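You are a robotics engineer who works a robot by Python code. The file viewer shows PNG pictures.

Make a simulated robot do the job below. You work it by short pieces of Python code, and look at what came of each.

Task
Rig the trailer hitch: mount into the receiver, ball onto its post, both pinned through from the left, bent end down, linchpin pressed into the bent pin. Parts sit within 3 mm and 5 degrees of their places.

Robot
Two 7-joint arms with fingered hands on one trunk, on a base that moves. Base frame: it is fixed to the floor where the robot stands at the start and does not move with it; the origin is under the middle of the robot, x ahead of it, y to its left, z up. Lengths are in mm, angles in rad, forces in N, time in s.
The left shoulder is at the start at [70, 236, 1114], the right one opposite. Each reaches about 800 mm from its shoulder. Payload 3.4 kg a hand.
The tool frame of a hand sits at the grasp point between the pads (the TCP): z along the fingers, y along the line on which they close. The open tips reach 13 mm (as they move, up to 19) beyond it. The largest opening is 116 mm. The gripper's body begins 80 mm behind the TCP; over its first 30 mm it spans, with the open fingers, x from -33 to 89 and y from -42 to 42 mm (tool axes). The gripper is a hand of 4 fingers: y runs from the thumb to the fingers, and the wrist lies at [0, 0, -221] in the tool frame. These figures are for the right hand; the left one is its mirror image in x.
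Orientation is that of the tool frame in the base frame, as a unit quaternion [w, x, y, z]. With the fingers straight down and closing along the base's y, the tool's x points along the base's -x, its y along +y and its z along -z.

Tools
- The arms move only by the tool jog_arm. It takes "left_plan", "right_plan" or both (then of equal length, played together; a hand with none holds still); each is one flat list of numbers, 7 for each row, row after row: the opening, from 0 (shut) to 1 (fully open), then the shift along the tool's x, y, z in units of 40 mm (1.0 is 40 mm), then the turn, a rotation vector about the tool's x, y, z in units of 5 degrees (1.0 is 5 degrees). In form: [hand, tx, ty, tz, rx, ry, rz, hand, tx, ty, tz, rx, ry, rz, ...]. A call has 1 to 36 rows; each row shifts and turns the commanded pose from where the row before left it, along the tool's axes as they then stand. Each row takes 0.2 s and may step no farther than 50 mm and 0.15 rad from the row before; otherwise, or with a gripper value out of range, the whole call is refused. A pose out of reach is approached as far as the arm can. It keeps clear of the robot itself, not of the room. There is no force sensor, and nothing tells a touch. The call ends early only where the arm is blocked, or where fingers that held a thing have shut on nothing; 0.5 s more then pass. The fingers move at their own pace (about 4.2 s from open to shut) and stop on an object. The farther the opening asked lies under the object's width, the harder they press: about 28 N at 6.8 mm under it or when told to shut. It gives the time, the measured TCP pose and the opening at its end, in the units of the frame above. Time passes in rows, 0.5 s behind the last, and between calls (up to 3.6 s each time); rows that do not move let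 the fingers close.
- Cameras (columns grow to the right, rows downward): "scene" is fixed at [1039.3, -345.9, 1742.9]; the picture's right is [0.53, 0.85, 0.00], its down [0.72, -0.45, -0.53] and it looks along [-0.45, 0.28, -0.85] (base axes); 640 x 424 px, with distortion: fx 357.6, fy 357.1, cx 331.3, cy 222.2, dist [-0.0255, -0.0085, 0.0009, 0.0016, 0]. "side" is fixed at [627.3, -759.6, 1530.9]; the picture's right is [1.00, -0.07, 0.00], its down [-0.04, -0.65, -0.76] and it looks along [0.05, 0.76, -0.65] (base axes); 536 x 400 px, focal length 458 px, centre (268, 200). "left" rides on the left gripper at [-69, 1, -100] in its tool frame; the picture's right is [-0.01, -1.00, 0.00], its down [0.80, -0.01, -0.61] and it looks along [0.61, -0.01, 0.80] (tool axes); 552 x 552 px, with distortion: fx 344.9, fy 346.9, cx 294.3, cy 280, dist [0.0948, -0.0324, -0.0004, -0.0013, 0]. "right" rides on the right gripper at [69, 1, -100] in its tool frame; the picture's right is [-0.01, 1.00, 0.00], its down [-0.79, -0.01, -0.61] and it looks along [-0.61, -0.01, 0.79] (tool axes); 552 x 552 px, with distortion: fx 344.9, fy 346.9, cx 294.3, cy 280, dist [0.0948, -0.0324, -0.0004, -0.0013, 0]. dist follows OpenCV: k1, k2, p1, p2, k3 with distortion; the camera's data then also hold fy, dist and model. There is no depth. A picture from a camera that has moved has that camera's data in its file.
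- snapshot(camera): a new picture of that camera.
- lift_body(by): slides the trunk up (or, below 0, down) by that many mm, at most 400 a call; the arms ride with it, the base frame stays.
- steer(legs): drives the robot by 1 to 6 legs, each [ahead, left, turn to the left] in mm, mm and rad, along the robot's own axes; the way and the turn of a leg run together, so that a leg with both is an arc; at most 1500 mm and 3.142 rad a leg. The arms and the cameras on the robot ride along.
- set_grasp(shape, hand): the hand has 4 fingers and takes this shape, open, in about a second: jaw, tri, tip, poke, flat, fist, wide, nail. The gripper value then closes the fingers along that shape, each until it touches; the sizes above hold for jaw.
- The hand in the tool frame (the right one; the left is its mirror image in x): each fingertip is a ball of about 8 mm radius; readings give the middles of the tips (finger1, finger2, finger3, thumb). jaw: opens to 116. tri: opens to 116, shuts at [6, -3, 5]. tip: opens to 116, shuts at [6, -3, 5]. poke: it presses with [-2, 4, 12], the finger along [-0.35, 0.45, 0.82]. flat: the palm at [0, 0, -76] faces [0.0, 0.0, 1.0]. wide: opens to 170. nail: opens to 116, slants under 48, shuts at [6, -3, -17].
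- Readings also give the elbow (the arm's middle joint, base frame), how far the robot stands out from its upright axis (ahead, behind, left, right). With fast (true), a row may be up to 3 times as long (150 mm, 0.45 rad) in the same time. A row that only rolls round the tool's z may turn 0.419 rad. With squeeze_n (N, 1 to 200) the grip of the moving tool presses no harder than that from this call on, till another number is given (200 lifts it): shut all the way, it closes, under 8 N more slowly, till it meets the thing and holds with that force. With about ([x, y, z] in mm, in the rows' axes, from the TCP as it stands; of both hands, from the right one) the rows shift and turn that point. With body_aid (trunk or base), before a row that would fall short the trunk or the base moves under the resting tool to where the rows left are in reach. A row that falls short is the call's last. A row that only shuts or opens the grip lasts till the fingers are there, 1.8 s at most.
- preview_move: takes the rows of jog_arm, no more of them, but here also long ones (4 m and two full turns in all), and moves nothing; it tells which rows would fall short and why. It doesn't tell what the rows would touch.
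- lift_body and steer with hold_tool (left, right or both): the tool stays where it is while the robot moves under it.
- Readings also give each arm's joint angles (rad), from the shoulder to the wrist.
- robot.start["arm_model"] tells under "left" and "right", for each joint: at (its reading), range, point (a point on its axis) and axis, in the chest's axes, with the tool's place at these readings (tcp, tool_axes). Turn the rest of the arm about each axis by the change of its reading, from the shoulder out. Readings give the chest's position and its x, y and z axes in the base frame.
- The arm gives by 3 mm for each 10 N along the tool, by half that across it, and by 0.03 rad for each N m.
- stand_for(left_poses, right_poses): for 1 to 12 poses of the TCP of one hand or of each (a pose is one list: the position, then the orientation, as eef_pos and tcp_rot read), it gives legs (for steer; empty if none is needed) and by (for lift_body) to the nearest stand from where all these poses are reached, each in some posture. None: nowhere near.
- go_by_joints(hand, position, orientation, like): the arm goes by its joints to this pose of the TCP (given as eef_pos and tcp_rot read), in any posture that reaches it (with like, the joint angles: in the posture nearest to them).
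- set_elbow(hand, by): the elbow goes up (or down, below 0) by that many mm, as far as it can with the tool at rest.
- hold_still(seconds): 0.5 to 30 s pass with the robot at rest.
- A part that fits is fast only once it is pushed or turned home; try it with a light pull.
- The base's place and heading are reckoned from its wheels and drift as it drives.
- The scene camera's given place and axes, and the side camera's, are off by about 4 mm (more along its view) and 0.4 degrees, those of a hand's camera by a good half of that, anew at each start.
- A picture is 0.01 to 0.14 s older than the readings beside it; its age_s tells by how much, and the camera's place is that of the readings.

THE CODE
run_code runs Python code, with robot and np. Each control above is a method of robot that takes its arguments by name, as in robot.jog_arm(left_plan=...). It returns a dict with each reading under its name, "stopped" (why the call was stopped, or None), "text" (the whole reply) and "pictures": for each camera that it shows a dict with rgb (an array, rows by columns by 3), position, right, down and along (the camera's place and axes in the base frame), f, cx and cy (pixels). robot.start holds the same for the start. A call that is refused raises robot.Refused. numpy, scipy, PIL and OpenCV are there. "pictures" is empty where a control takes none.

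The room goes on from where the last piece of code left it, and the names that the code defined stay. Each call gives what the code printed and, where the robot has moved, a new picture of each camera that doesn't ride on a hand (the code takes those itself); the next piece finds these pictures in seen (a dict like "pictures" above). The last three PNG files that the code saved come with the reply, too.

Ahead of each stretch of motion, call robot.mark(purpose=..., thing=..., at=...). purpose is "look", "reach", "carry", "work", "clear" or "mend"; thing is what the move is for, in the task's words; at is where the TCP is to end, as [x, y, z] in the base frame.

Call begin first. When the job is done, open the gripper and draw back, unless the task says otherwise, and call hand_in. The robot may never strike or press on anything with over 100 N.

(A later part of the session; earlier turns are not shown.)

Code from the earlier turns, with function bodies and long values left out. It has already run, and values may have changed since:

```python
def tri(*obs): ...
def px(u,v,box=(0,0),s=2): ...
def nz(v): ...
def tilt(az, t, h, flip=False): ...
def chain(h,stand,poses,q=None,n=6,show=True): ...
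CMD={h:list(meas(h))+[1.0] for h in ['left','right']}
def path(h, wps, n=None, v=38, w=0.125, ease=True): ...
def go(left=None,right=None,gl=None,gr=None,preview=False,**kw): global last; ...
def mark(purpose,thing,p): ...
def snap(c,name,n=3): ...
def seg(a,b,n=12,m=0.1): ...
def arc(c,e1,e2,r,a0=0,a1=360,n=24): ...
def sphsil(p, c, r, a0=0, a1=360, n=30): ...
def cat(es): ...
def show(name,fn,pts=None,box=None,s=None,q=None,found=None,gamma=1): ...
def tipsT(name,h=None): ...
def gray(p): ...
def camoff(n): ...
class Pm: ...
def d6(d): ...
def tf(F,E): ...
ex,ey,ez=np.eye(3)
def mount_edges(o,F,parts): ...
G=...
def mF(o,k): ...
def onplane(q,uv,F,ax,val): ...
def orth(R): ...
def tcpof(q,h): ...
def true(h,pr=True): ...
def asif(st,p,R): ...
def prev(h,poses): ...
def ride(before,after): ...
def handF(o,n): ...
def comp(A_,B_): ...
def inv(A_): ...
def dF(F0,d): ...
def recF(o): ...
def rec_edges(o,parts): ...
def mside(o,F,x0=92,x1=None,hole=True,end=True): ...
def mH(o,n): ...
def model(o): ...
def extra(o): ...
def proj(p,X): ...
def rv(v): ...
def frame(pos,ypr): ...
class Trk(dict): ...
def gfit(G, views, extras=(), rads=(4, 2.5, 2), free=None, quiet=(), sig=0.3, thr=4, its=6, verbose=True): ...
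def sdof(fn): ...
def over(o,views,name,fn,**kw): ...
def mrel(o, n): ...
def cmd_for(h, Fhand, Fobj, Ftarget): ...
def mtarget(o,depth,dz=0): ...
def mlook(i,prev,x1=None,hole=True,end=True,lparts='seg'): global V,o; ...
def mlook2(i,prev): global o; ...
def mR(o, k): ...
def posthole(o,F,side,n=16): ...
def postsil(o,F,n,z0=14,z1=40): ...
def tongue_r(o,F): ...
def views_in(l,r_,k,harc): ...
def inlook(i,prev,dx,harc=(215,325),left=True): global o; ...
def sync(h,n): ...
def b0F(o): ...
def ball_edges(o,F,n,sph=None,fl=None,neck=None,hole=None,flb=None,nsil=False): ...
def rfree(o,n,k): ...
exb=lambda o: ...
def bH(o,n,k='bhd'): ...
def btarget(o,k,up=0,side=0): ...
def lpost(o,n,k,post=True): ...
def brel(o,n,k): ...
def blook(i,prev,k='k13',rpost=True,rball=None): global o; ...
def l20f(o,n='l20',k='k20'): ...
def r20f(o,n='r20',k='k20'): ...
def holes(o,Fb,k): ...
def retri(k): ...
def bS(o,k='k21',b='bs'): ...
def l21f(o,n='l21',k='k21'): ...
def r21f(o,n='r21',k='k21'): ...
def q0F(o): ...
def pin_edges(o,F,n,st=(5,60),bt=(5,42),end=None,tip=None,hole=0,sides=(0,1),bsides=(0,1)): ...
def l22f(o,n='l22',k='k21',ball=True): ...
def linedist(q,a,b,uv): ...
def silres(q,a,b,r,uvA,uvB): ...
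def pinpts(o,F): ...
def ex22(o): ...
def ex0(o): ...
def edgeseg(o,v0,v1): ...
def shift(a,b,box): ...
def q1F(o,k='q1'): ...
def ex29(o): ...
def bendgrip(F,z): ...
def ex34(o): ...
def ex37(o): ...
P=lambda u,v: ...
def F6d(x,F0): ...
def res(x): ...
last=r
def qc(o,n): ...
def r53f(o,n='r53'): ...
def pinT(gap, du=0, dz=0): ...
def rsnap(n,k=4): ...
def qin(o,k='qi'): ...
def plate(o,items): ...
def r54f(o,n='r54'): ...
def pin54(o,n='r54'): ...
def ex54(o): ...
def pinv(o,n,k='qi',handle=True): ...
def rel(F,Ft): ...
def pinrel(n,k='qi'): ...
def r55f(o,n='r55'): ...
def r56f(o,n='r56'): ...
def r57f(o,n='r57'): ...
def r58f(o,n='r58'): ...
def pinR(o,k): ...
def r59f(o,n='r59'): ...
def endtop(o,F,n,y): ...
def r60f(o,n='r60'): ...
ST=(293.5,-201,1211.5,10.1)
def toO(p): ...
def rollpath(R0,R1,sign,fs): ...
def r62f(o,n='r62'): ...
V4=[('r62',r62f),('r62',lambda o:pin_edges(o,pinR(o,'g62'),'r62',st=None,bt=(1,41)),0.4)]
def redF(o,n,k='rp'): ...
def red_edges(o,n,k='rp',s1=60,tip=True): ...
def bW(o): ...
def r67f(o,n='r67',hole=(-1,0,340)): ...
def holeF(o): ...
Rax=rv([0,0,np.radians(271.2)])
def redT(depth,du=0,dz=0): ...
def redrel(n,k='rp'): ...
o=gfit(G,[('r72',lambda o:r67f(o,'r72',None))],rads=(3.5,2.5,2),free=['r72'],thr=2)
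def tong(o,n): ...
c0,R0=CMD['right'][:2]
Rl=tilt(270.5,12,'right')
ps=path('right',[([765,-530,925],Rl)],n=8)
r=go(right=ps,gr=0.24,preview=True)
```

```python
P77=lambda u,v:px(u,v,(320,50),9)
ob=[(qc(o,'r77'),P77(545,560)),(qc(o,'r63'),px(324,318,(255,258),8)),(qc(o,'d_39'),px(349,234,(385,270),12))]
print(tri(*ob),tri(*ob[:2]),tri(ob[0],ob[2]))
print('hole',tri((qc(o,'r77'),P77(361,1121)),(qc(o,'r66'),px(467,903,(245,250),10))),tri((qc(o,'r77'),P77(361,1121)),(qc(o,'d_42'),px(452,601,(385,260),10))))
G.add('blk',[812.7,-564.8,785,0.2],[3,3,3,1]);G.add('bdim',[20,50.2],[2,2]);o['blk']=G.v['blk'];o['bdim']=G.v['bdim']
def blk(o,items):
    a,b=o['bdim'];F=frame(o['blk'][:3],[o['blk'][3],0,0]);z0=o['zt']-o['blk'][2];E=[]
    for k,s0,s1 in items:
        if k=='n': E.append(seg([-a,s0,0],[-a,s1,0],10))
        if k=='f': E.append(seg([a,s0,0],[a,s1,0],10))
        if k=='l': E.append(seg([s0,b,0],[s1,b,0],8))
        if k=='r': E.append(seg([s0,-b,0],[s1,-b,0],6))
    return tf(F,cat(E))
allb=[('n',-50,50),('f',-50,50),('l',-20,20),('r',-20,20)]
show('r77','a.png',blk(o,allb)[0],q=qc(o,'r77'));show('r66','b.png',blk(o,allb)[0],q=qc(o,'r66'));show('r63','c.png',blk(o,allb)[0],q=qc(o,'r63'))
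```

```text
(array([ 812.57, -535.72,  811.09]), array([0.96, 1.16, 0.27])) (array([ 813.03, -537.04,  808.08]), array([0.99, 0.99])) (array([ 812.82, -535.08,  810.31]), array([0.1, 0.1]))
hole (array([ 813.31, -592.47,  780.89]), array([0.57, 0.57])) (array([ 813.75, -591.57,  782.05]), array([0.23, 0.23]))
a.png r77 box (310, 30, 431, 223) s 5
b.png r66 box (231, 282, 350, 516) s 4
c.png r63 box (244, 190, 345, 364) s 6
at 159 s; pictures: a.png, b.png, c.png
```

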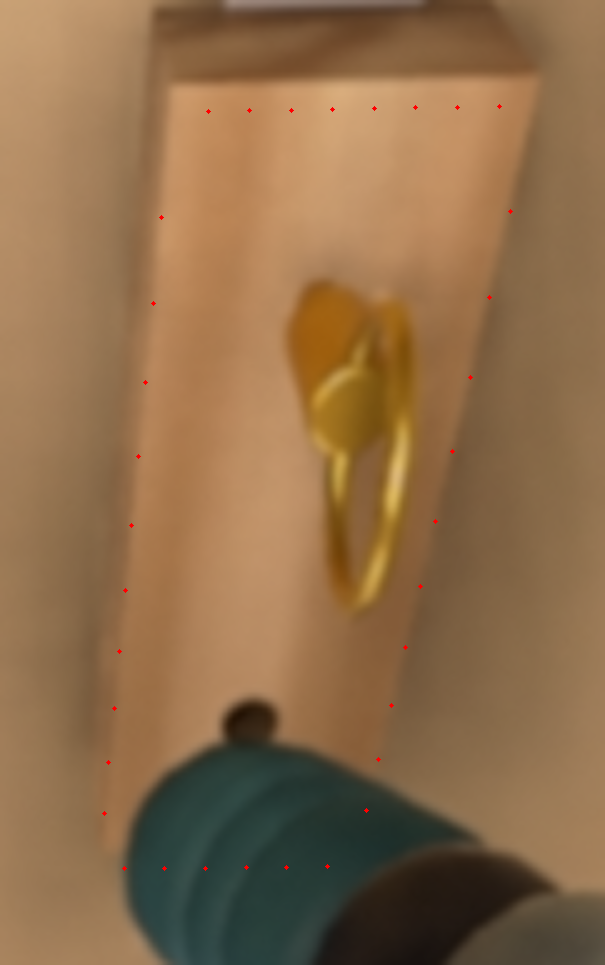

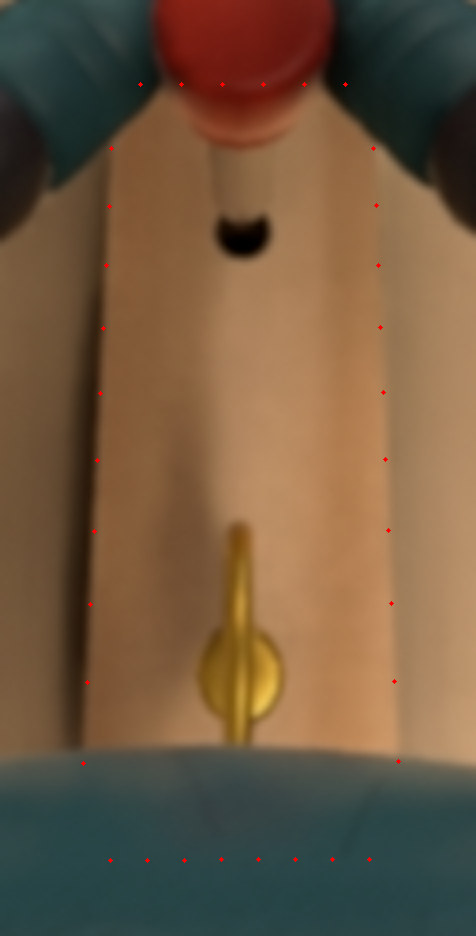

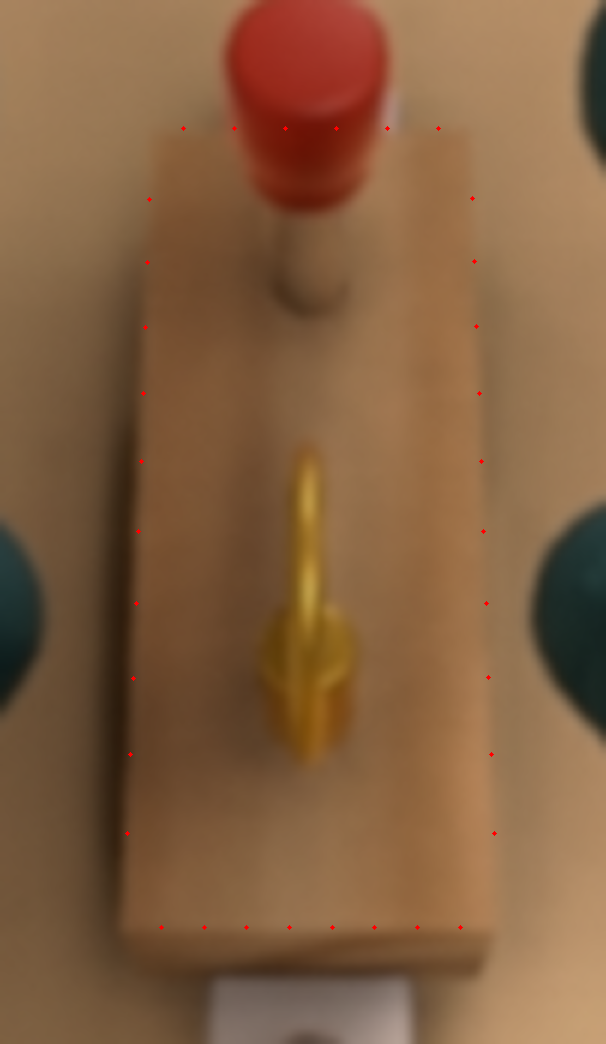

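```python
H=handF(o,'r77');lh=np.array([812.8,-535.1,807.]);pk=lh-Rl@np.array([19,0,4.8])
pc=CMD['right'][0]+pk-H[0];Rc=orth(Rl@H[1].T@CMD['right'][1])
go(right=path('right',[(pc+[-1,0,52],Rc),(pc,Rc)],n=7),gr=0.22)
true('right');rsnap('r78');H=handF(o,'r78');print(H[1].T@(lh-H[0]),last['right_fingertips']);snap('side','d_50',4)
q=qc(o,'r78')
show('r78','a.png',np.vstack([arc([812.8,-535.1,810.3],ex,ey,5.3)[0],blk(o,allb)[0]]+[sphsil(q,H[0]+H[1]@[x_,y_,4.8],8)[0] for x_ in (19,-19) for y_ in (20.8,-20.8)]),q=q,box=(180,50,400,350),s=4)
show('r78','b.png',box=(255,130,325,290),s=7);show('d_50','c.png',box=(375,250,465,345),s=10)
```

```text
right at [ 816.4  -553.38  815.9 ] off [ 1.41 -3.16  1.68] rot off deg [ 0.02 -0.06 -0.23] w 25.9 q [ 1.56  1.11 -2.14  1.53 -1.74  1.12 -2.46] elbow [ 585. -626. 1200.]
t 161.0 stopped None chest [ 297.18 -201.89 1215.4 ]
right true [ 816.75 -551.57  816.29] off [ 1.76 -1.36  2.07] [-0.06 -0.12 -0.34]
[16.22 -0.87  6.08] [[18.8, 21.6, 4.7], [-19.1, 20.8, 4.3], [-19.4, -20.7, 4.9], [18.9, -20.9, 4.9]]
a.png r78 box (180, 50, 400, 350) s 4
b.png r78 box (255, 130, 325, 290) s 7
c.png d_50 box (375, 250, 465, 345) s 10
at 161 s; pictures: scene, side, a.png, b.png, c.png
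```

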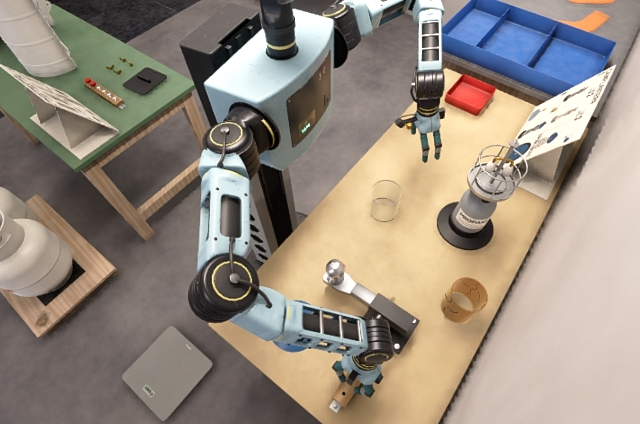

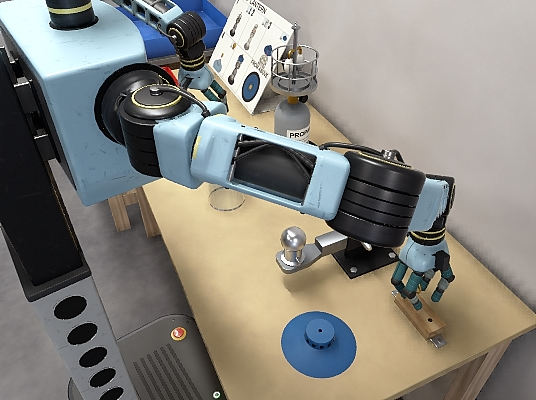

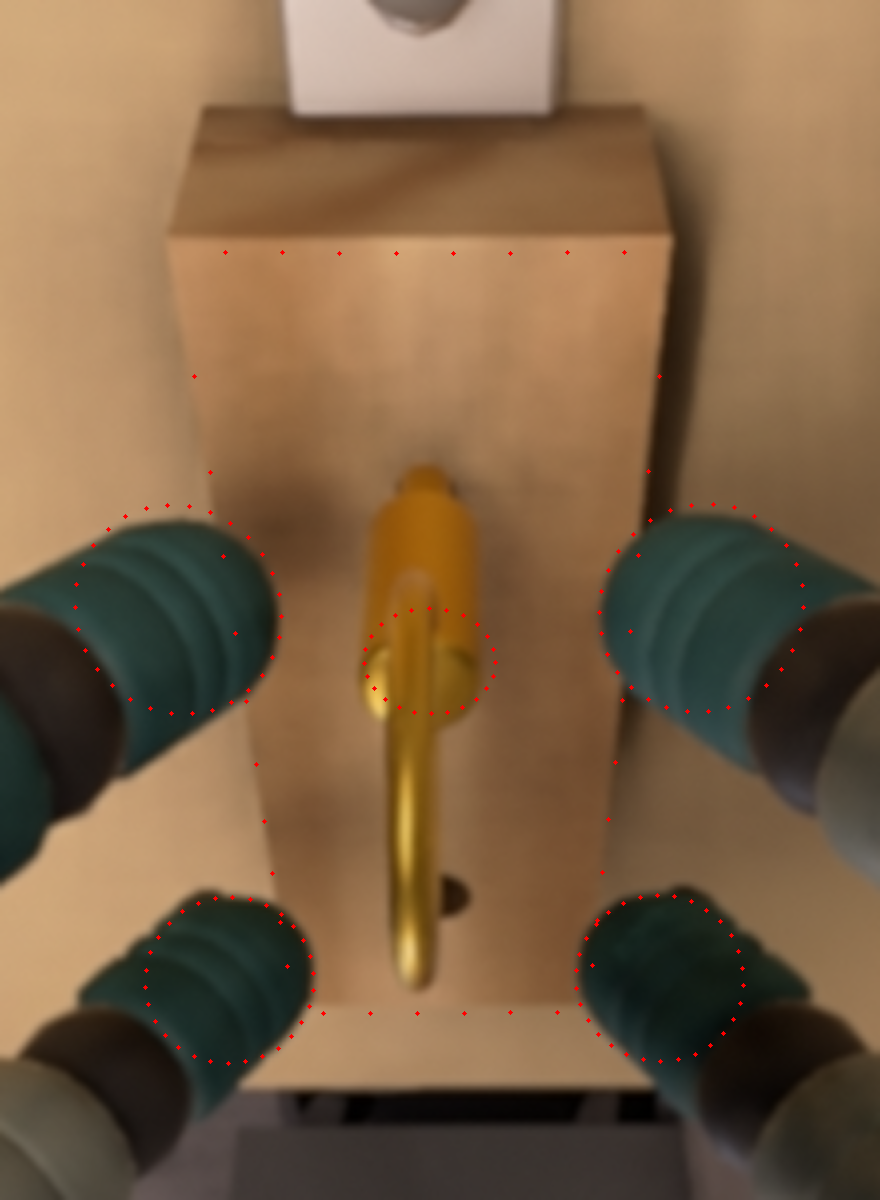

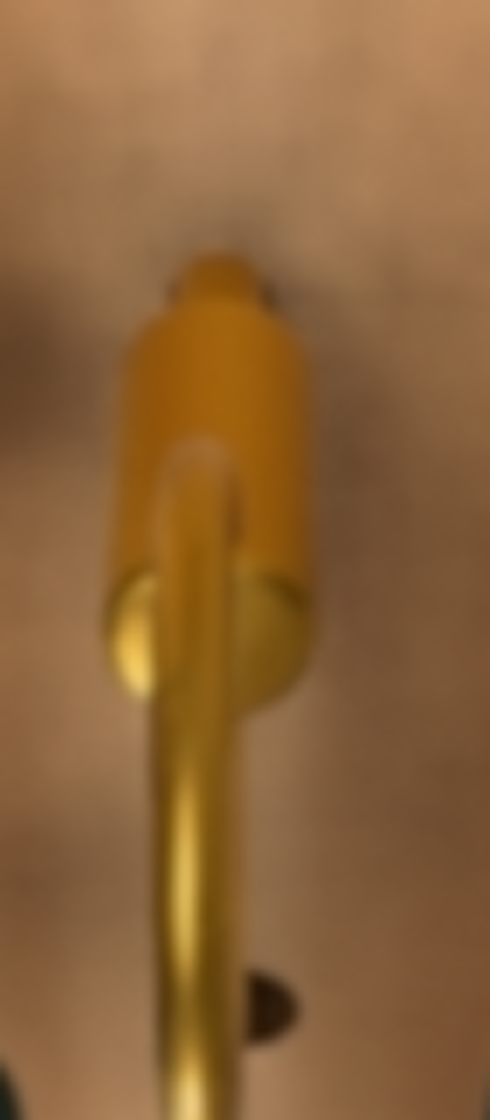

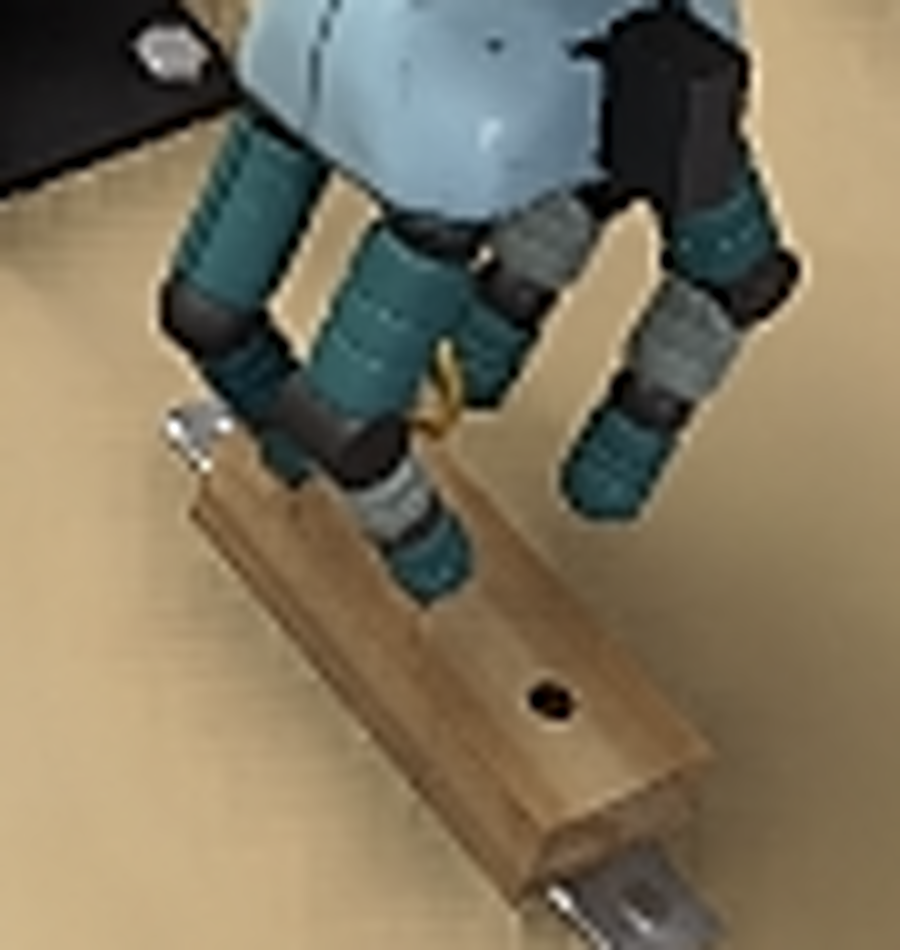

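```python
C78=lambda u,v:px(u,v,(180,50),4);D78=lambda u,v:px(u,v,(255,130),7);C77=lambda u,v:px(u,v,(310,30),5);C63=lambda u,v:px(u,v,(244,190),6);C42=lambda u,v:px(u,v,(385,260),10);C66=lambda u,v:px(u,v,(231,282),4);C39=lambda u,v:px(u,v,(385,270),12)
for n in ('r63','r66','r77','r78'): G.add(n,np.zeros(6),[1.3]*3+[0.15]*3)
G.add('d_42',np.zeros(6),[1.5]*3+[0.01]*3)
G.add('bh3',[-28,28,25],[2,2,3]);G.add('lp',[812.6,-535.5,810.5,0,0,0],[3,3,3,2,2,4]);G.add('ld',[5.1,19,11.5,15,1.6],[0.5,4,3,3,0.2])
def LF(o,k='lp'): return (o[k][:3],rv(np.radians(o[k][3:])))
def bpts(o):
    a,b=o['bdim'];F=frame(o['blk'][:3],[o['blk'][3],0,0]);h=-o['bh3'][2]
    d=dict(nl=[-a,b,0],fl=[a,b,0],nr=[-a,-b,0],fr=[a,-b,0],nl0=[-a,b,h],fl0=[a,b,h],nr0=[-a,-b,h],H=[0,o['bh3'][0],0],L=[0,o['bh3'][1],0])
    return {k:F[0]+F[1]@np.array(v) for k,v in d.items()}
BO={'r78':dict(nl=C78(168,235),fl=C78(672,234),nl0=C78(204,106),fl0=C78(643,106),H=C78(446,896),L=D78(221,297)),
    'r77':dict(nl=C77(168,85),fl=C77(542,74),nl0=C77(153,8),fl0=C77(493,3),nr=C77(103,852),H=C77(250,722)),
    'r63':dict(fl=C63(121,931),nl=C63(497,930),fr=C63(155,131),nr=C63(471,128),fl0=C63(138,976),nl0=C63(483,975),H=C63(310,281)),
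    'r66':dict(H=px(467,903,(245,250),10)),
    'd_42':dict(nl=C42(118,340),nr=C42(447,730),fr=C42(612,652),nl0=C42(90,410),nr0=C42(418,808),H=C42(452,601))}
def exB(o):
    b=bpts(o);return np.concatenate([(proj(qc(o,n),np.array([b[k] for k in d]))-np.array(list(d.values()))).ravel()/0.6 for n,d in BO.items()])
TT=np.linspace(0,2*np.pi,361)
def ringP(o,F,dr=0): return F[0]+(F[1]@np.array([0*TT,(o['ld'][3]+dr)*np.cos(TT),o['ld'][2]+(o['ld'][3]+dr)*np.sin(TT)])).T
def curved(uv,pts):
    out=[]
    for p in pts:
        i=min(np.argmin(((uv-p)**2).sum(1)),len(uv)-2);t=nz(uv[i+1]-uv[i]);out.append((p-uv[i])@[-t[1],t[0]])
    return np.array(out)
def lres(o,F,n,top=None,w=None,hb=None,rmin=None,rmax=None,ring=None,rx=None,s=0.5):
    q=qc(o,n);r=[];cir=lambda z,rad:proj(q,F[0]+(F[1]@np.array([rad*np.cos(TT),rad*np.sin(TT),z+0*TT])).T)
    if top is not None: r+=list(proj(q,F[0][None])[0]-top)
    if w is not None: r.append(np.ptp(cir(0,o['ld'][0])[:,0])-w)
    if hb is not None: c=cir(-o['ld'][1],o['ld'][0]);r+=[c[:,1].min()-hb[1],(c[:,0].min()+c[:,0].max())/2-hb[0]]
    uo=proj(q,ringP(o,F,o['ld'][4]))
    if rmin is not None: r+=[uo[:,1].min()-rmin[1],uo[uo[:,1].argmin(),0]-rmin[0]]
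    if rmax is not None: r+=[uo[:,1].max()-rmax[1],uo[uo[:,1].argmax(),0]-rmax[0]]
    if ring is not None: r+=list(curved(proj(q,ringP(o,F)),np.array(ring)))
    return np.array(r)/s
def exL(o):
    F=LF(o);b=bpts(o)['L'];ax=F[1].T@(b-F[0])
    return np.r_[lres(o,F,'r78',D78(211,644),213/7,D78(220,298),D78(200,437),C78(414,990)),
      lres(o,F,'r77',P77(545,560),ring=[P77(*a) for a in [(555,460),(575,405),(605,368),(632,430),(637,520),(628,640),(610,760),(582,880),(548,905),(520,820),(520,690)]]),
      lres(o,F,'r63',px(324,318,(255,258),8),None,None,px(323,48,(255,258),8),px(323,480,(255,258),8)),
      lres(o,F,'r66',C66(241,679),87/4,None,C66(240,521)),
      lres(o,F,'d_42',C39(349,234),ring=[C39(*a) for a in [(340,112),(390,150),(420,205),(420,260),(392,284),(312,150),(318,195)]]),ax[:2]/0.4]
o=gfit(G,[('r66',lambda o:blk(o,[('n',-40,45),('f',-40,45)]),0.8),('r78',lambda o:blk(o,[('r',-12,12),('n',25,50),('f',25,50)]),0.8)],[exB,exL],rads=(4,3,2),free=['r63','r66','r77','r78','d_42','blk','bdim','bh3','lp','ld'],thr=1.5)
for n in ('r63','r66','r77','r78','d_42'): print(n,o[n])
print(exB(o).round(1),exL(o).round(1))
H=handF(o,'r78');F=LF(o);print('grip pt in hand',H[1].T@(F[0]-7*F[1][:,2]-H[0]))
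```

```text
r66 20/20 0.13; r78 26/26 0.09
blk [ 812.77 -563.77  784.47    0.37]±[0.64 0.69 1.07 0.12]; bdim [20.11 50.23]±[0.12 0.27]; bh3 [-28.11  28.15  25.41]±[0.3  0.29 0.43]; lp [ 812.39 -535.66  812.45    0.39   -0.6     0.56]±[0.63 0.64 1.   0.64 0.26 0.35]; ld [ 4.87 19.9  10.95 13.93  1.42]±[0.07 0.5  0.29 0.14 0.13]
r63 [ 0.59  0.57  0.13 -0.09 -0.1  -0.1 ]
r66 [ 0.25  0.2   0.93  0.01 -0.1  -0.06]
r77 [ 0.01  1.22  0.23 -0.04 -0.06  0.07]
r78 [ 0.74 -0.27  0.2  -0.06 -0.2  -0.03]
d_42 [-0.13 -1.   -0.01  0.   -0.   -0.  ]
[-0.5  0.5  0.3 -0.2 -0.8  0.8  1.  -0.2 -3.   0.6  0.4 -0.2  1.4 -0.3 -0.6  0.3 -0.1  0.  -0.2 -0.9 -0.6  0.  -0.1  0.7  0.1 -0.2 -0.  -0.  -1.6 -0.3 -0.4
  0.3  0.7  0.  -0.7  0.2 -0.2  1.3 -0.3  0.1 -0.7 -0.4 -0.2  0.4  0.4  0.3  0.2  0.8 -0.6  0.   0.   0.1] [-0.  -0.3  0.1  0.   0.2 -0.2 -0.1 -0.2  1.3  0.2  0.2 -0.3 -0.1 -0.5  0.  -0.1  0.4  0.3 -1.4  0.1  0.  -0.1  0.2 -0.4 -1.   0.6  0.7  0.7  0.2 -0.5 -0.
  0.5  0.9  0.5  0.3  0.1  0.5  0.1  0.1 -1.4  0.6  0.1 -0.2 -0.4]
grip pt in hand [16.04 -1.54  7.43]
at 161 s; pictures: none, as the robot has not moved
```

```python
c0,R0=CMD['right'][:2];p1=c0+R0@np.array([-2.3,-1.2,2.9])
go(right=[((c0+p1)/2,R0),(p1,R0),(p1,R0),(p1,R0)],gr=[0.19,0.16,0.13,0],squeeze_n=7)
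true('right');rsnap('r79');print(last['right_fingertips'])
show('r79','a.png',box=(180,50,400,350),s=4)
show('r79','b.png',box=(255,130,325,290),s=7)
```

```text
right at [ 815.48 -555.81  813.  ] off [ 1.66 -2.74  1.15] rot off deg [-0.08 -0.12 -0.22] w 2.2 q [ 1.56  1.12 -2.14  1.53 -1.75  1.11 -2.46] elbow [ 583. -626. 1200.]
t 163.6 stopped None chest [ 297.18 -201.89 1215.4 ]
right true [ 816.12 -555.87  812.92] off [ 2.3  -2.8   1.07] [-0.08 -0.18 -0.23]
[[19.2, 10.0, 5.3], [-18.7, 7.0, 4.2], [-18.7, -7.0, 4.4], [17.9, -10.5, 5.1]]
a.png r79 box (180, 50, 400, 350) s 4
b.png r79 box (255, 130, 325, 290) s 7
at 164 s; pictures: scene, side, a.png, b.png
```

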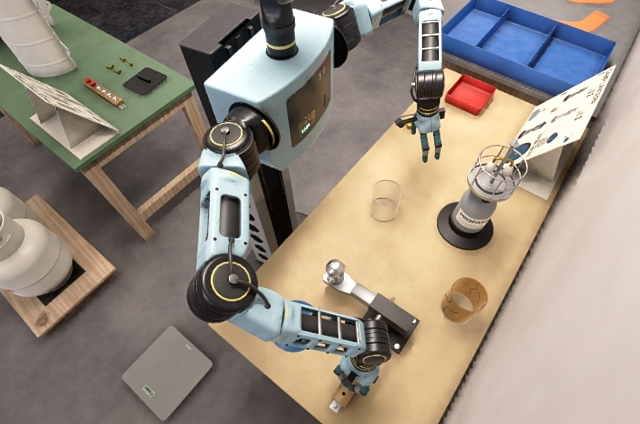

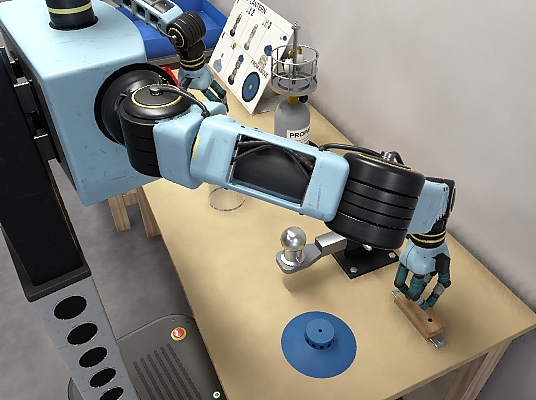

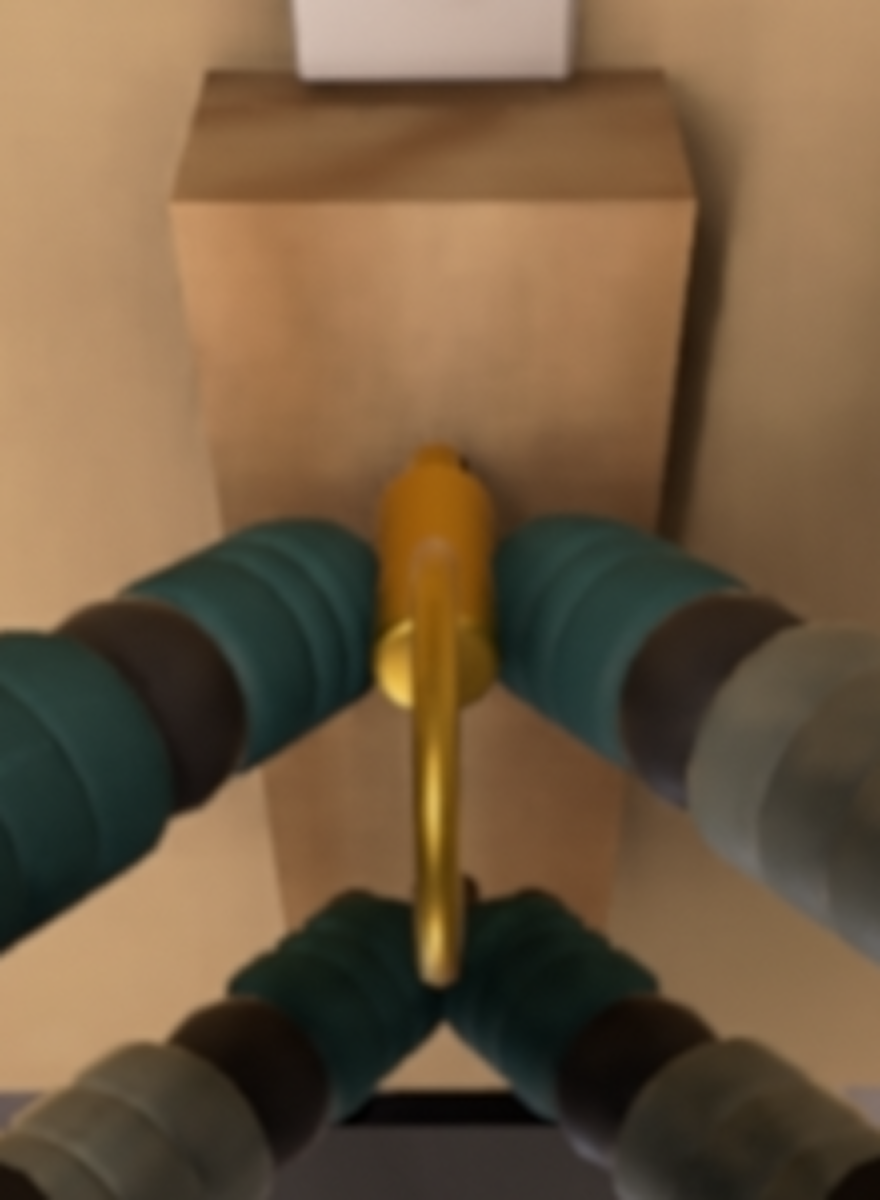

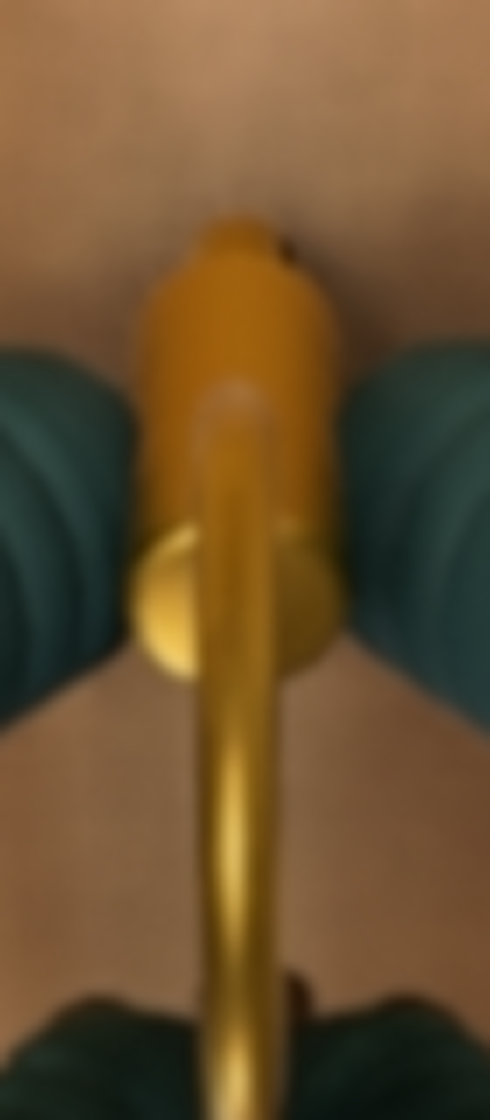

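```python
c0,R0=CMD['right'][:2]
mark('carry','linchpin',[782,-430,890])
go(right=path('right',[(c0+[0,0,40],R0)],n=5),gr=0)
true('right');rsnap('r80',6);print(last['right_fingertips']);snap('side','d_51',4)
print(shift('r79','r80',(274,200,304,230)),shift('r79','r80',(282,280,296,300)))
show('r80','a.png',box=(255,100,325,305),s=5)
show('r80','b.png',box=(270,110,310,180),s=16);show('d_51','c.png',box=(385,255,455,325),s=14)
```

```text
right at [ 815.48 -558.05  852.9 ] off [ 1.66 -4.98  1.05] rot off deg [-0.08 -0.12 -0.22] w 2.9 q [ 1.64  1.19 -2.11  1.61 -1.75  1.22 -2.48] elbow [ 573. -641. 1208.]
t 165.3 stopped None chest [ 297.14 -201.98 1215.4 ]
right true [ 815.31 -556.54  852.34] off [ 1.5  -3.46  0.49] [-0.1  -0.07 -0.29]
[[19.2, 10.0, 5.3], [-18.7, 7.0, 4.2], [-18.6, -6.2, 4.0], [17.9, -10.5, 5.1]]
(array([1.8, 0.4]), 0.931) (array([3.4, 0.6]), 0.993)
a.png r80 box (255, 100, 325, 305) s 5
b.png r80 box (270, 110, 310, 180) s 16
c.png d_51 box (385, 255, 455, 325) s 14
at 165 s; pictures: scene, side, a.png, b.png, c.png
```

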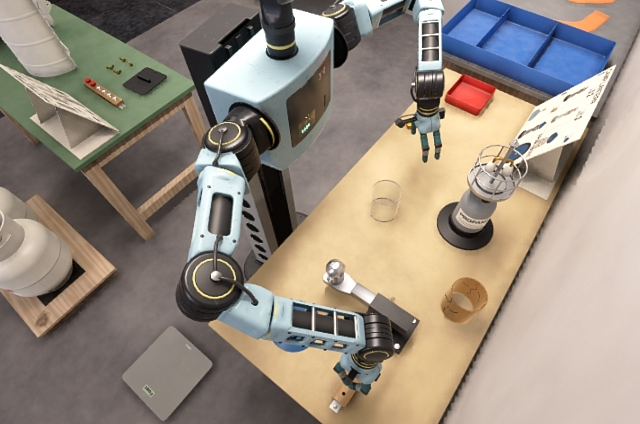

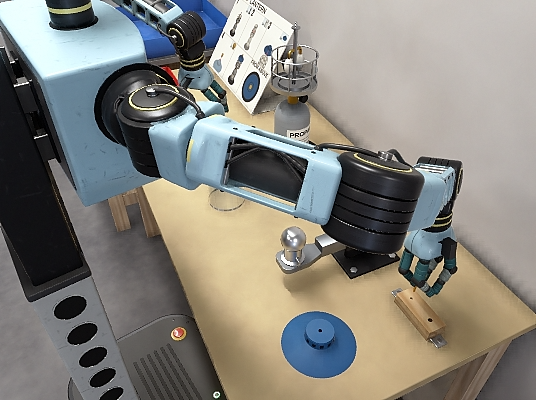

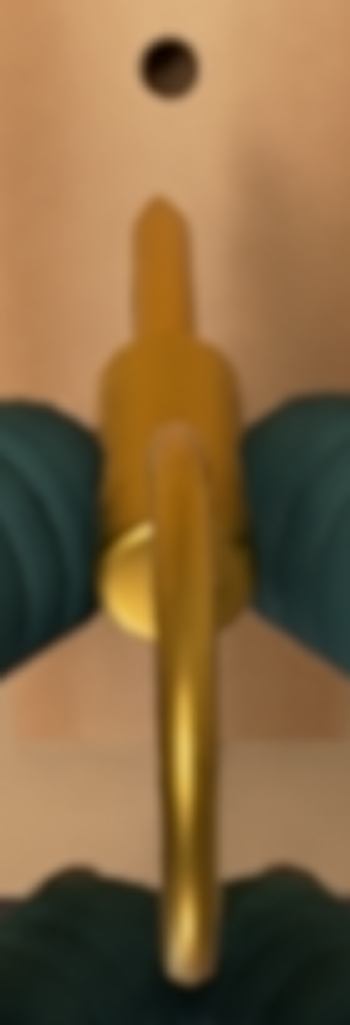

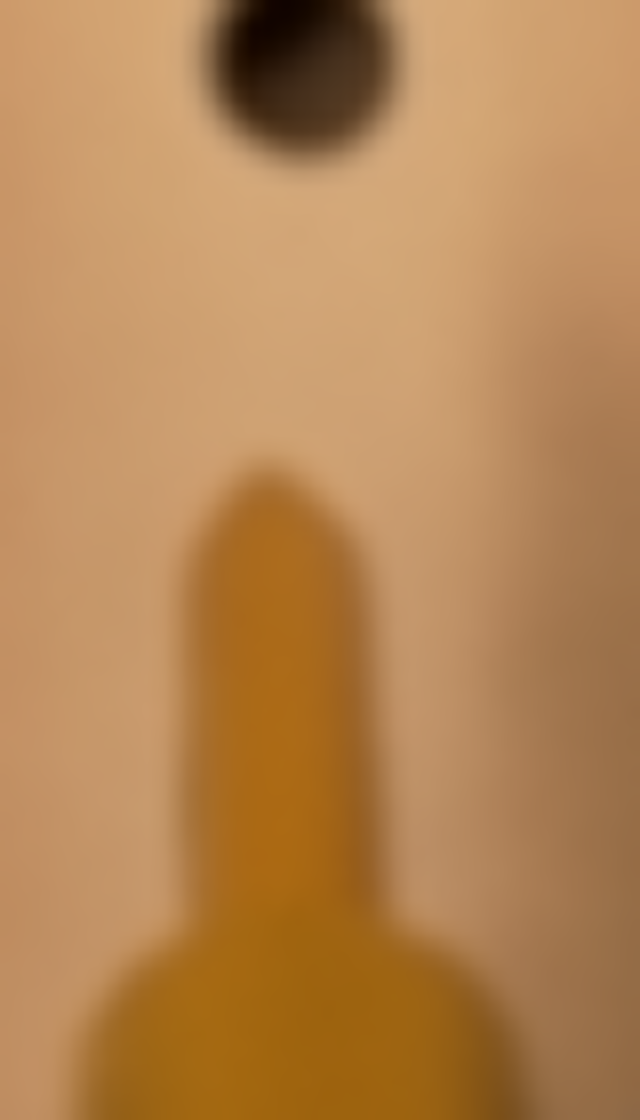

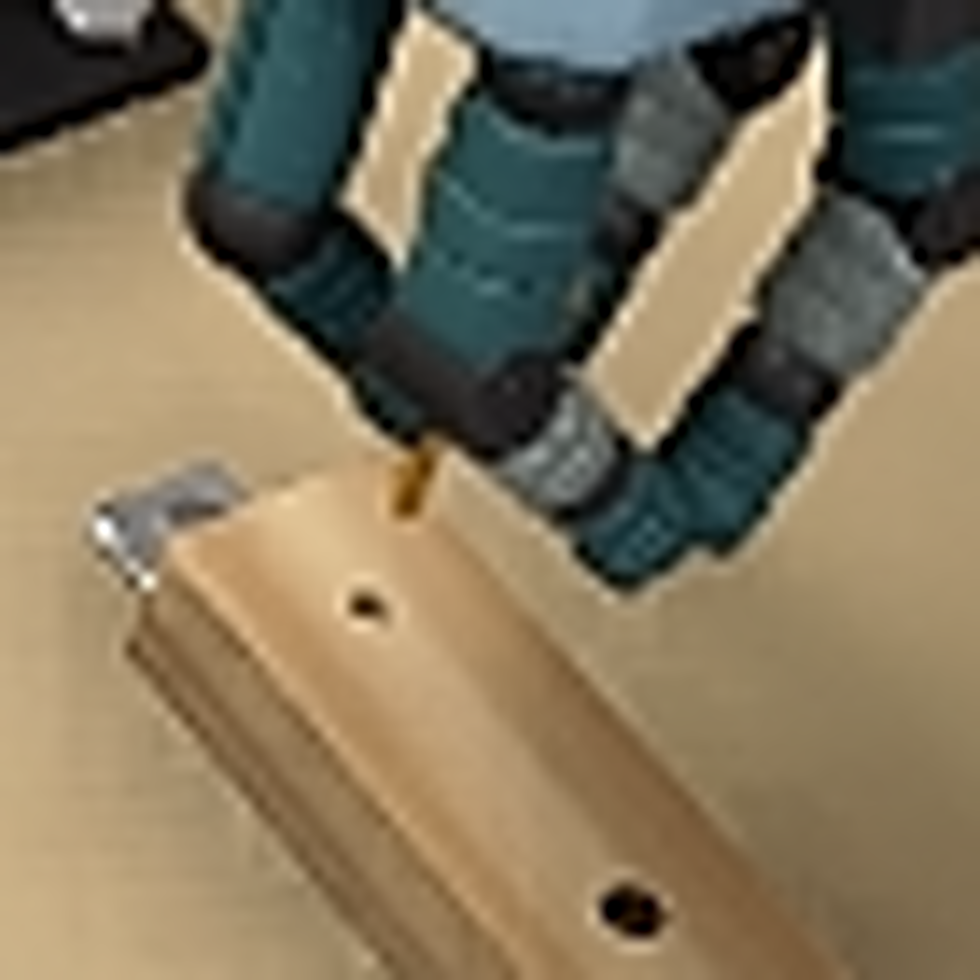

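```python
A80=lambda u,v:px(u,v,(255,100),5);B80=lambda u,v:px(u,v,(270,110),16);C51=lambda u,v:px(u,v,(385,255),14)
for n in ('r79','r80'): G.add(n,o['r78'],[1.0]*3+[0.1]*3);o[n]=G.v[n]
L0=(np.array([18.5,0,-2.5]),Rl.T@np.eye(3))
G.add('li',np.zeros(6),[3,3,3,4,6,5]);G.add('lL',[47],[4]);G.add('lp2',o['lp'],[1,1,0.2,2,2,4])
def lin(o,k='li'): return (L0[0]+o[k][:3],L0[1]@rv(np.radians(o[k][3:])))
BO['r79']=dict(nl=C78(172,201),fl=C78(697,200),nl0=C78(207,71),fl0=C78(664,71));BO['r80']=dict(L=A80(170,68));BO['d_42']['L']=C51(366,606)
def ltip(o,F): return F[0]-F[1][:,2]*o['lL']
def ex80(o):
    F=comp(handF(o,'r80'),lin(o));F79=comp(inv(handF(o,'r79')),LF(o,'lp2'));Fi=lin(o);g=lambda F:F[0]-7*F[1][:,2]
    ax=LF(o,'lp2')[1].T@(bpts(o)['L']-LF(o,'lp2')[0])
    return np.r_[lres(o,F,'r80',A80(177,580),154/5,A80(170,333),A80(180,422),A80(190,988)),(proj(qc(o,'r80'),ltip(o,F)[None])[0]-B80(269,465))/0.5,(proj(qc(o,'d_42'),ltip(o,F)[None])[0]-C51(399,530))/0.6,
      lres(o,LF(o,'lp2'),'r79',D78(238,601),217/7,D78(238,250),D78(237,380),C78(439,987)),ax[:2]/0.5,(g(Fi)-g(F79))/0.5]
V6=[('r66',lambda o:blk(o,[('n',-40,45),('f',-40,45)]),0.8),('r78',lambda o:blk(o,[('r',-12,12),('n',25,50),('f',25,50)]),0.8)]
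o=gfit(G,V6,[exB,exL,ex80],rads=(3,2,2),free=['r63','r66','r77','r78','r79','r80','d_42','blk','bdim','bh3','lp','lp2','ld','li','lL'],thr=1.5)
print(ex80(o).round(1));Fi=lin(o);print('grip in hand',Fi[0]-7*Fi[1][:,2],'tip',ltip(o,Fi));H=handF(o,'r80');Fo=comp(H,Fi);print(ltip(o,Fo),Fo[1])
print(pinpts(o,pinR(o,'g62'))['hout'])
```

```text
r66 20/20 0.14; r78 26/26 0.13
blk [ 812.71 -564.07  784.43    0.35]±[0.44 0.52 0.51 0.11]; bdim [20.08 50.23]±[0.09 0.21]; bh3 [-28.11  28.21  25.5 ]±[0.28 0.26 0.34]; lp [ 812.32 -536.03  811.99    0.05   -0.64    0.61]±[0.43 0.47 0.45 0.43 0.25 0.36]; ld [ 4.77 19.92 11.43 13.96  1.49]±[0.05 0.31 0.18 0.14 0.14]; li [-0.15  0.19 -0.76 -0.81  1.94 -0.33]±[0.28 0.07 0.55 0.59 0.19 0.5 ]; lL 47.72±[0.97]; lp2 [ 812.54 -535.13  812.45   -0.46    0.52   -0.1 ]±[0.44 0.48 0.19 0.61 0.31 0.54]
[ 0.3  1.1  1.2 -0.3 -0.4  0.3 -0.1 -1.1 -0.1  0.1 -0.  -0.1 -0.1  0.5  0.5  0.7  0.3  0.2  0.1 -0.1 -0.4 -0.2  0.5 -1.  -0.1  0.5 -0.5]
grip in hand [19.71 -0.05  3.6 ] tip [27.62 -1.44 43.51]
[ 811.8  -536.78  803.71] [[ 1.    0.01  0.04]
 [-0.01  1.    0.01]
 [-0.04 -0.01  1.  ]]
[ 781.93 -410.02  838.92]
at 165 s; pictures: none, as the robot has not moved
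```

```python
Rv=rv([0,0,np.radians(0.46)])
def linT(tip): return (np.array(tip,float)+[0,0,o['lL']],Rv)
ch=np.array([782.0,-411,839.1])
sync('right','r80');H=handF(o,'r80');Fo=comp(H,lin(o))
ps=path('right',[cmd_for('right',H,Fo,linT([803,-500,842])),cmd_for('right',H,Fo,linT([787,-435,860])),cmd_for('right',H,Fo,linT(ch+[0,-1,9]))],n=7)
r=go(right=ps,gr=0,preview=True)
if 'every row' in r['text']:
    go(right=ps,gr=0)
    true('right');rsnap('r81',6);snap('side','d_52',4);snap('scene','s_52',4)
    print(shift('r80','r81',(274,200,304,230)),shift('r80','r81',(284,280,300,300)))
    show('r81','a.png',np.vstack([rec_edges(o,'tl tr tf tb')[0],pin_edges(o,pinT(4.5,0,-0.2),'r81',st=(56,72),bt=None,hole=-1)[0],plate(o,[('K1',-55,50),('F1',-55,50)])[0]]),q=qc(o,'r81'),box=(130,0,530,300),s=3,gamma=0.7)
    show('r81','b.png',box=(260,95,320,170),s=14)
```

```text
7 rows: every row is in reach
right fingertips at the last pose, as now bent (base frame): [[889.0, -107.0, 890.0], [899.0, -143.0, 898.0], [888.0, -148.0, 898.0], [870.0, -116.0, 889.0]]
right at [ 784.09 -434.56  898.2 ] off [ 1.87 -3.93  2.02] rot off deg [-0.18 -0.03  0.26] w 3.5 q [ 1.74  1.06 -2.07  1.91 -1.75  1.36 -2.11] elbow [ 598. -618. 1225.]
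t 167.2 stopped None chest [ 296.99 -201.82 1211.6 ]
right true [ 783.76 -431.78  899.07] off [ 1.54 -1.15  2.89] [-0.12 -0.09  0.19]
(array([-1. ,  0.4]), 0.951) (array([-1.6,  0.4]), 0.998)
a.png r81 box (130, 0, 530, 300) s 3
b.png r81 box (260, 95, 320, 170) s 14
at 167 s; pictures: scene, side, a.png, b.png
```

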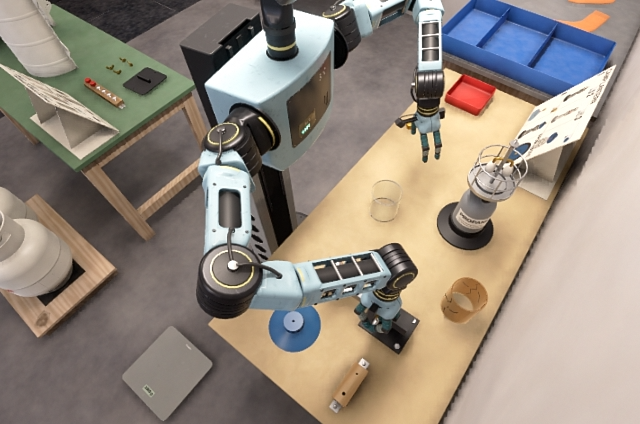

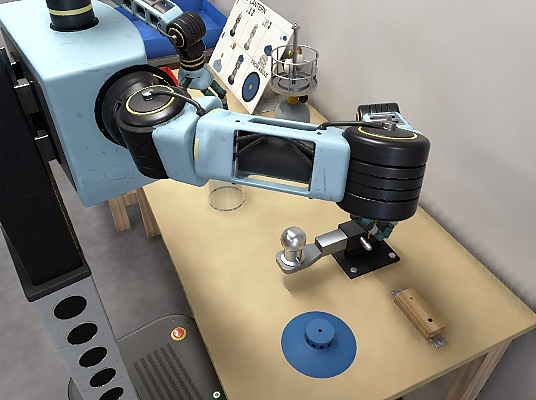

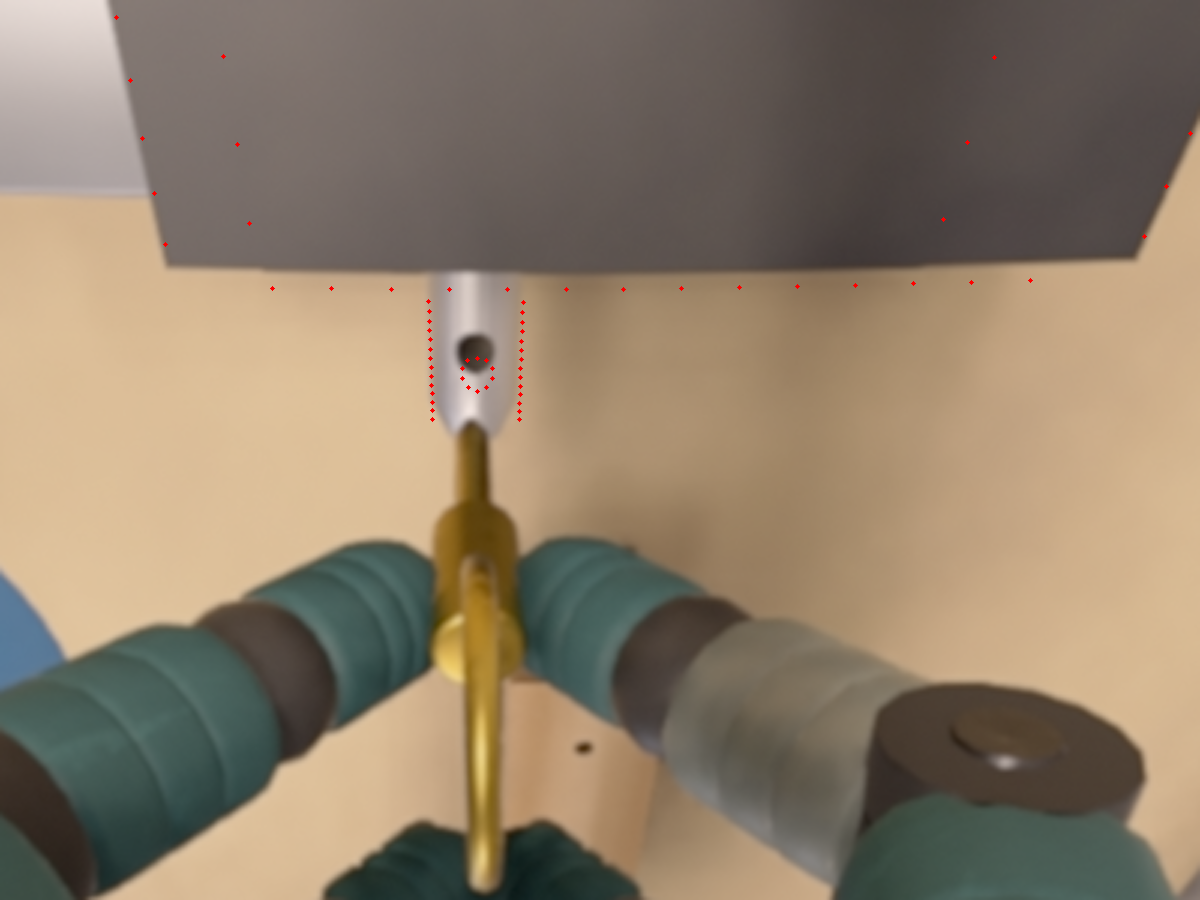

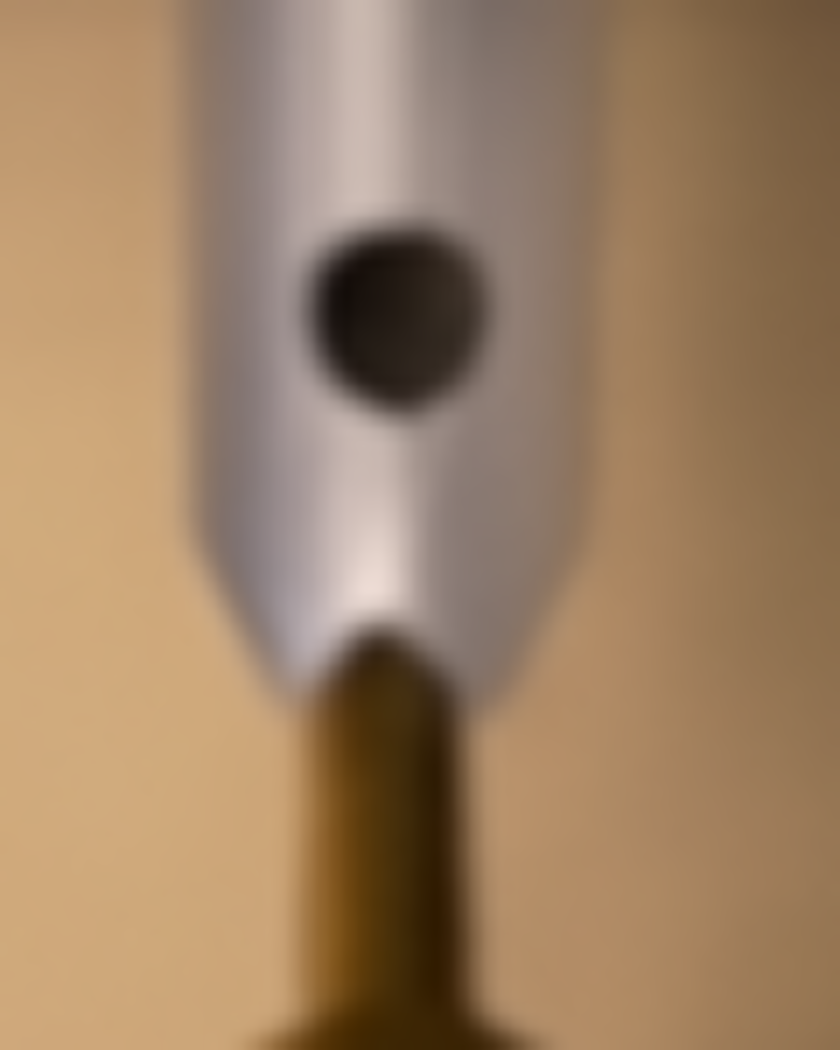

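```python
A81=lambda u,v:px(u,v,(130,0),3);B81=lambda u,v:px(u,v,(260,95),14)
G.add('r81',np.zeros(6),[2]*3+[0.12]*3);G.v['r81']=np.array([0,2,0,0,0,0.]);G.add('g81',[5,0.1,-0.3,0,0,0],[2,0.3,0.2,0.4,4,0.5]);G.add('qhr',[2.6],[0.4])
G.add('li2',o['li'],[0.2,0.3,0.2,0.5,2,1.5])
def r81f(o,n='r81'):
    h=o['ro']/2
    return tf(recF(o),cat([seg([2,-h,h],[26,-h,h],8),seg([44,-h,h],[108,-h,h],14),seg([0,-h+1,h],[0,2,h],8),seg([o['RL'],-h+1,h],[o['RL'],-6,h],8)]))
def hole81(o,n='r81',k='g81'): return pin_edges(o,pinR(o,k),n,st=None,bt=None,hole=-1)
def ex81(o):
    F=comp(handF(o,'r81'),lin(o,'li2'));d=np.array([-1.0,0.4]);d2=np.array([-1.6,0.4]);q=qc(o,'r81')
    Fp=pinR(o,'g81');ax=proj(q,(Fp[0]+Fp[1][:,0]*65)[None])[0]
    return np.r_[lres(o,F,'r81',A80(177,580)+d,None,None,None,A80(190,988)+d2),(proj(q,ltip(o,F)[None])[0]-B81(380,628))/0.4,(ax[0]-B81(394,0)[0])/0.4]
o['qr']=6.1;G.add('qr',[6.1],[0.05])
o=gfit(G,[('r81',r81f),('r81',hole81)],[ex81],rads=(5,3,2),free=['r81','g81','qhr','li2'],thr=2);print(o['r81'],ex81(o).round(1))
def linrel(n,k,g='g81'):
    F=comp(handF(o,n),lin(o,k));Fp=pinR(o,g);hh=pinpts(o,Fp)['hout'];t=ltip(o,F)
    print('tip-hole',(t-hh).round(2),'lean',np.degrees(F[1][:2,2]).round(2),'hole lean',np.degrees(-Fp[1][:2,1]).round(2),'ray',nz(t-qc(o,n)['position']))
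linrel('r81','li2')
```

```text
r81 38/38 0.08; r81 10/10 0.06
qhr 2.5±[0.04]; g81 [ 5.46  0.07 -0.3   0.01  0.02 -0.05]±[0.14 0.23 0.2  0.4  1.47 0.35]; li2 [-0.23 -0.09 -0.87 -0.98  1.5  -0.25]±[0.13 0.11 0.17 0.2  0.2  1.07]
[ 0.25  0.55  2.19 -0.02  0.01 -0.02] [ 0.5  1.1 -1.1 -0.  -0.  -0.3 -0. ]
tip-hole [-0.85 -3.23 11.33] lean [-0.53  0.31] hole lean [ 0.02 -0.01] ray [ 0.02 -0.45 -0.89]
at 167 s; pictures: none, as the robot has not moved
```

```python
G.add('r76',np.zeros(6),[1.3]*3+[0.12]*3)
def r76f(o,n='r76'):
    h=o['ro']/2
    return cat([tf(recF(o),cat([seg([3,h,h],[42,h,h],10),seg([25,-h,h],[58,-h,h],10),seg([0,-14,h],[0,14,h],6),seg([5,h,-h],[32,h,-h],6)])),plate(o,[('F0',-45,5)])])
def p76(o): return pin_edges(o,pinR(o,'g62'),'r76',st=None,bt=(2,22))
o=gfit(G,V4+[('r76',r76f),('r76',p76,0.4)],[lambda o:endtop(o,pinR(o,'g62'),'r62',px(0,155,(150,110),3)[1])],rads=(4,2.5,2),free=['r62','r76','g62'],thr=2);print(o['r76'])
F=pinR(o,'g62')
show('r76','a.png',np.vstack([r76f(o)[0],p76(o)[0],rec_edges(o,'hl')[0],sphsil(qc(o,'r76'),F[0],6.1)[0]]),q=qc(o,'r76'),box=(385,0,552,200),s=6,gamma=0.55)
show('r76','b.png',box=(485,30,552,110),s=13,gamma=0.5)
```

```text
r62 60/62 0.14; r62 20/20 0.63; r76 33/40 0.14; r76 20/20 0.46
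g62 [ 8.37  0.34  0.71  1.89  0.86 -0.48]±[0.21 0.21 0.23 0.32 0.41 0.39]
[ 2.   -0.28  1.46 -0.21 -0.03  0.  ]
a.png r76 box (385, 0, 552, 200) s 6
b.png r76 box (485, 30, 552, 110) s 13
at 167 s; pictures: a.png, b.png
```

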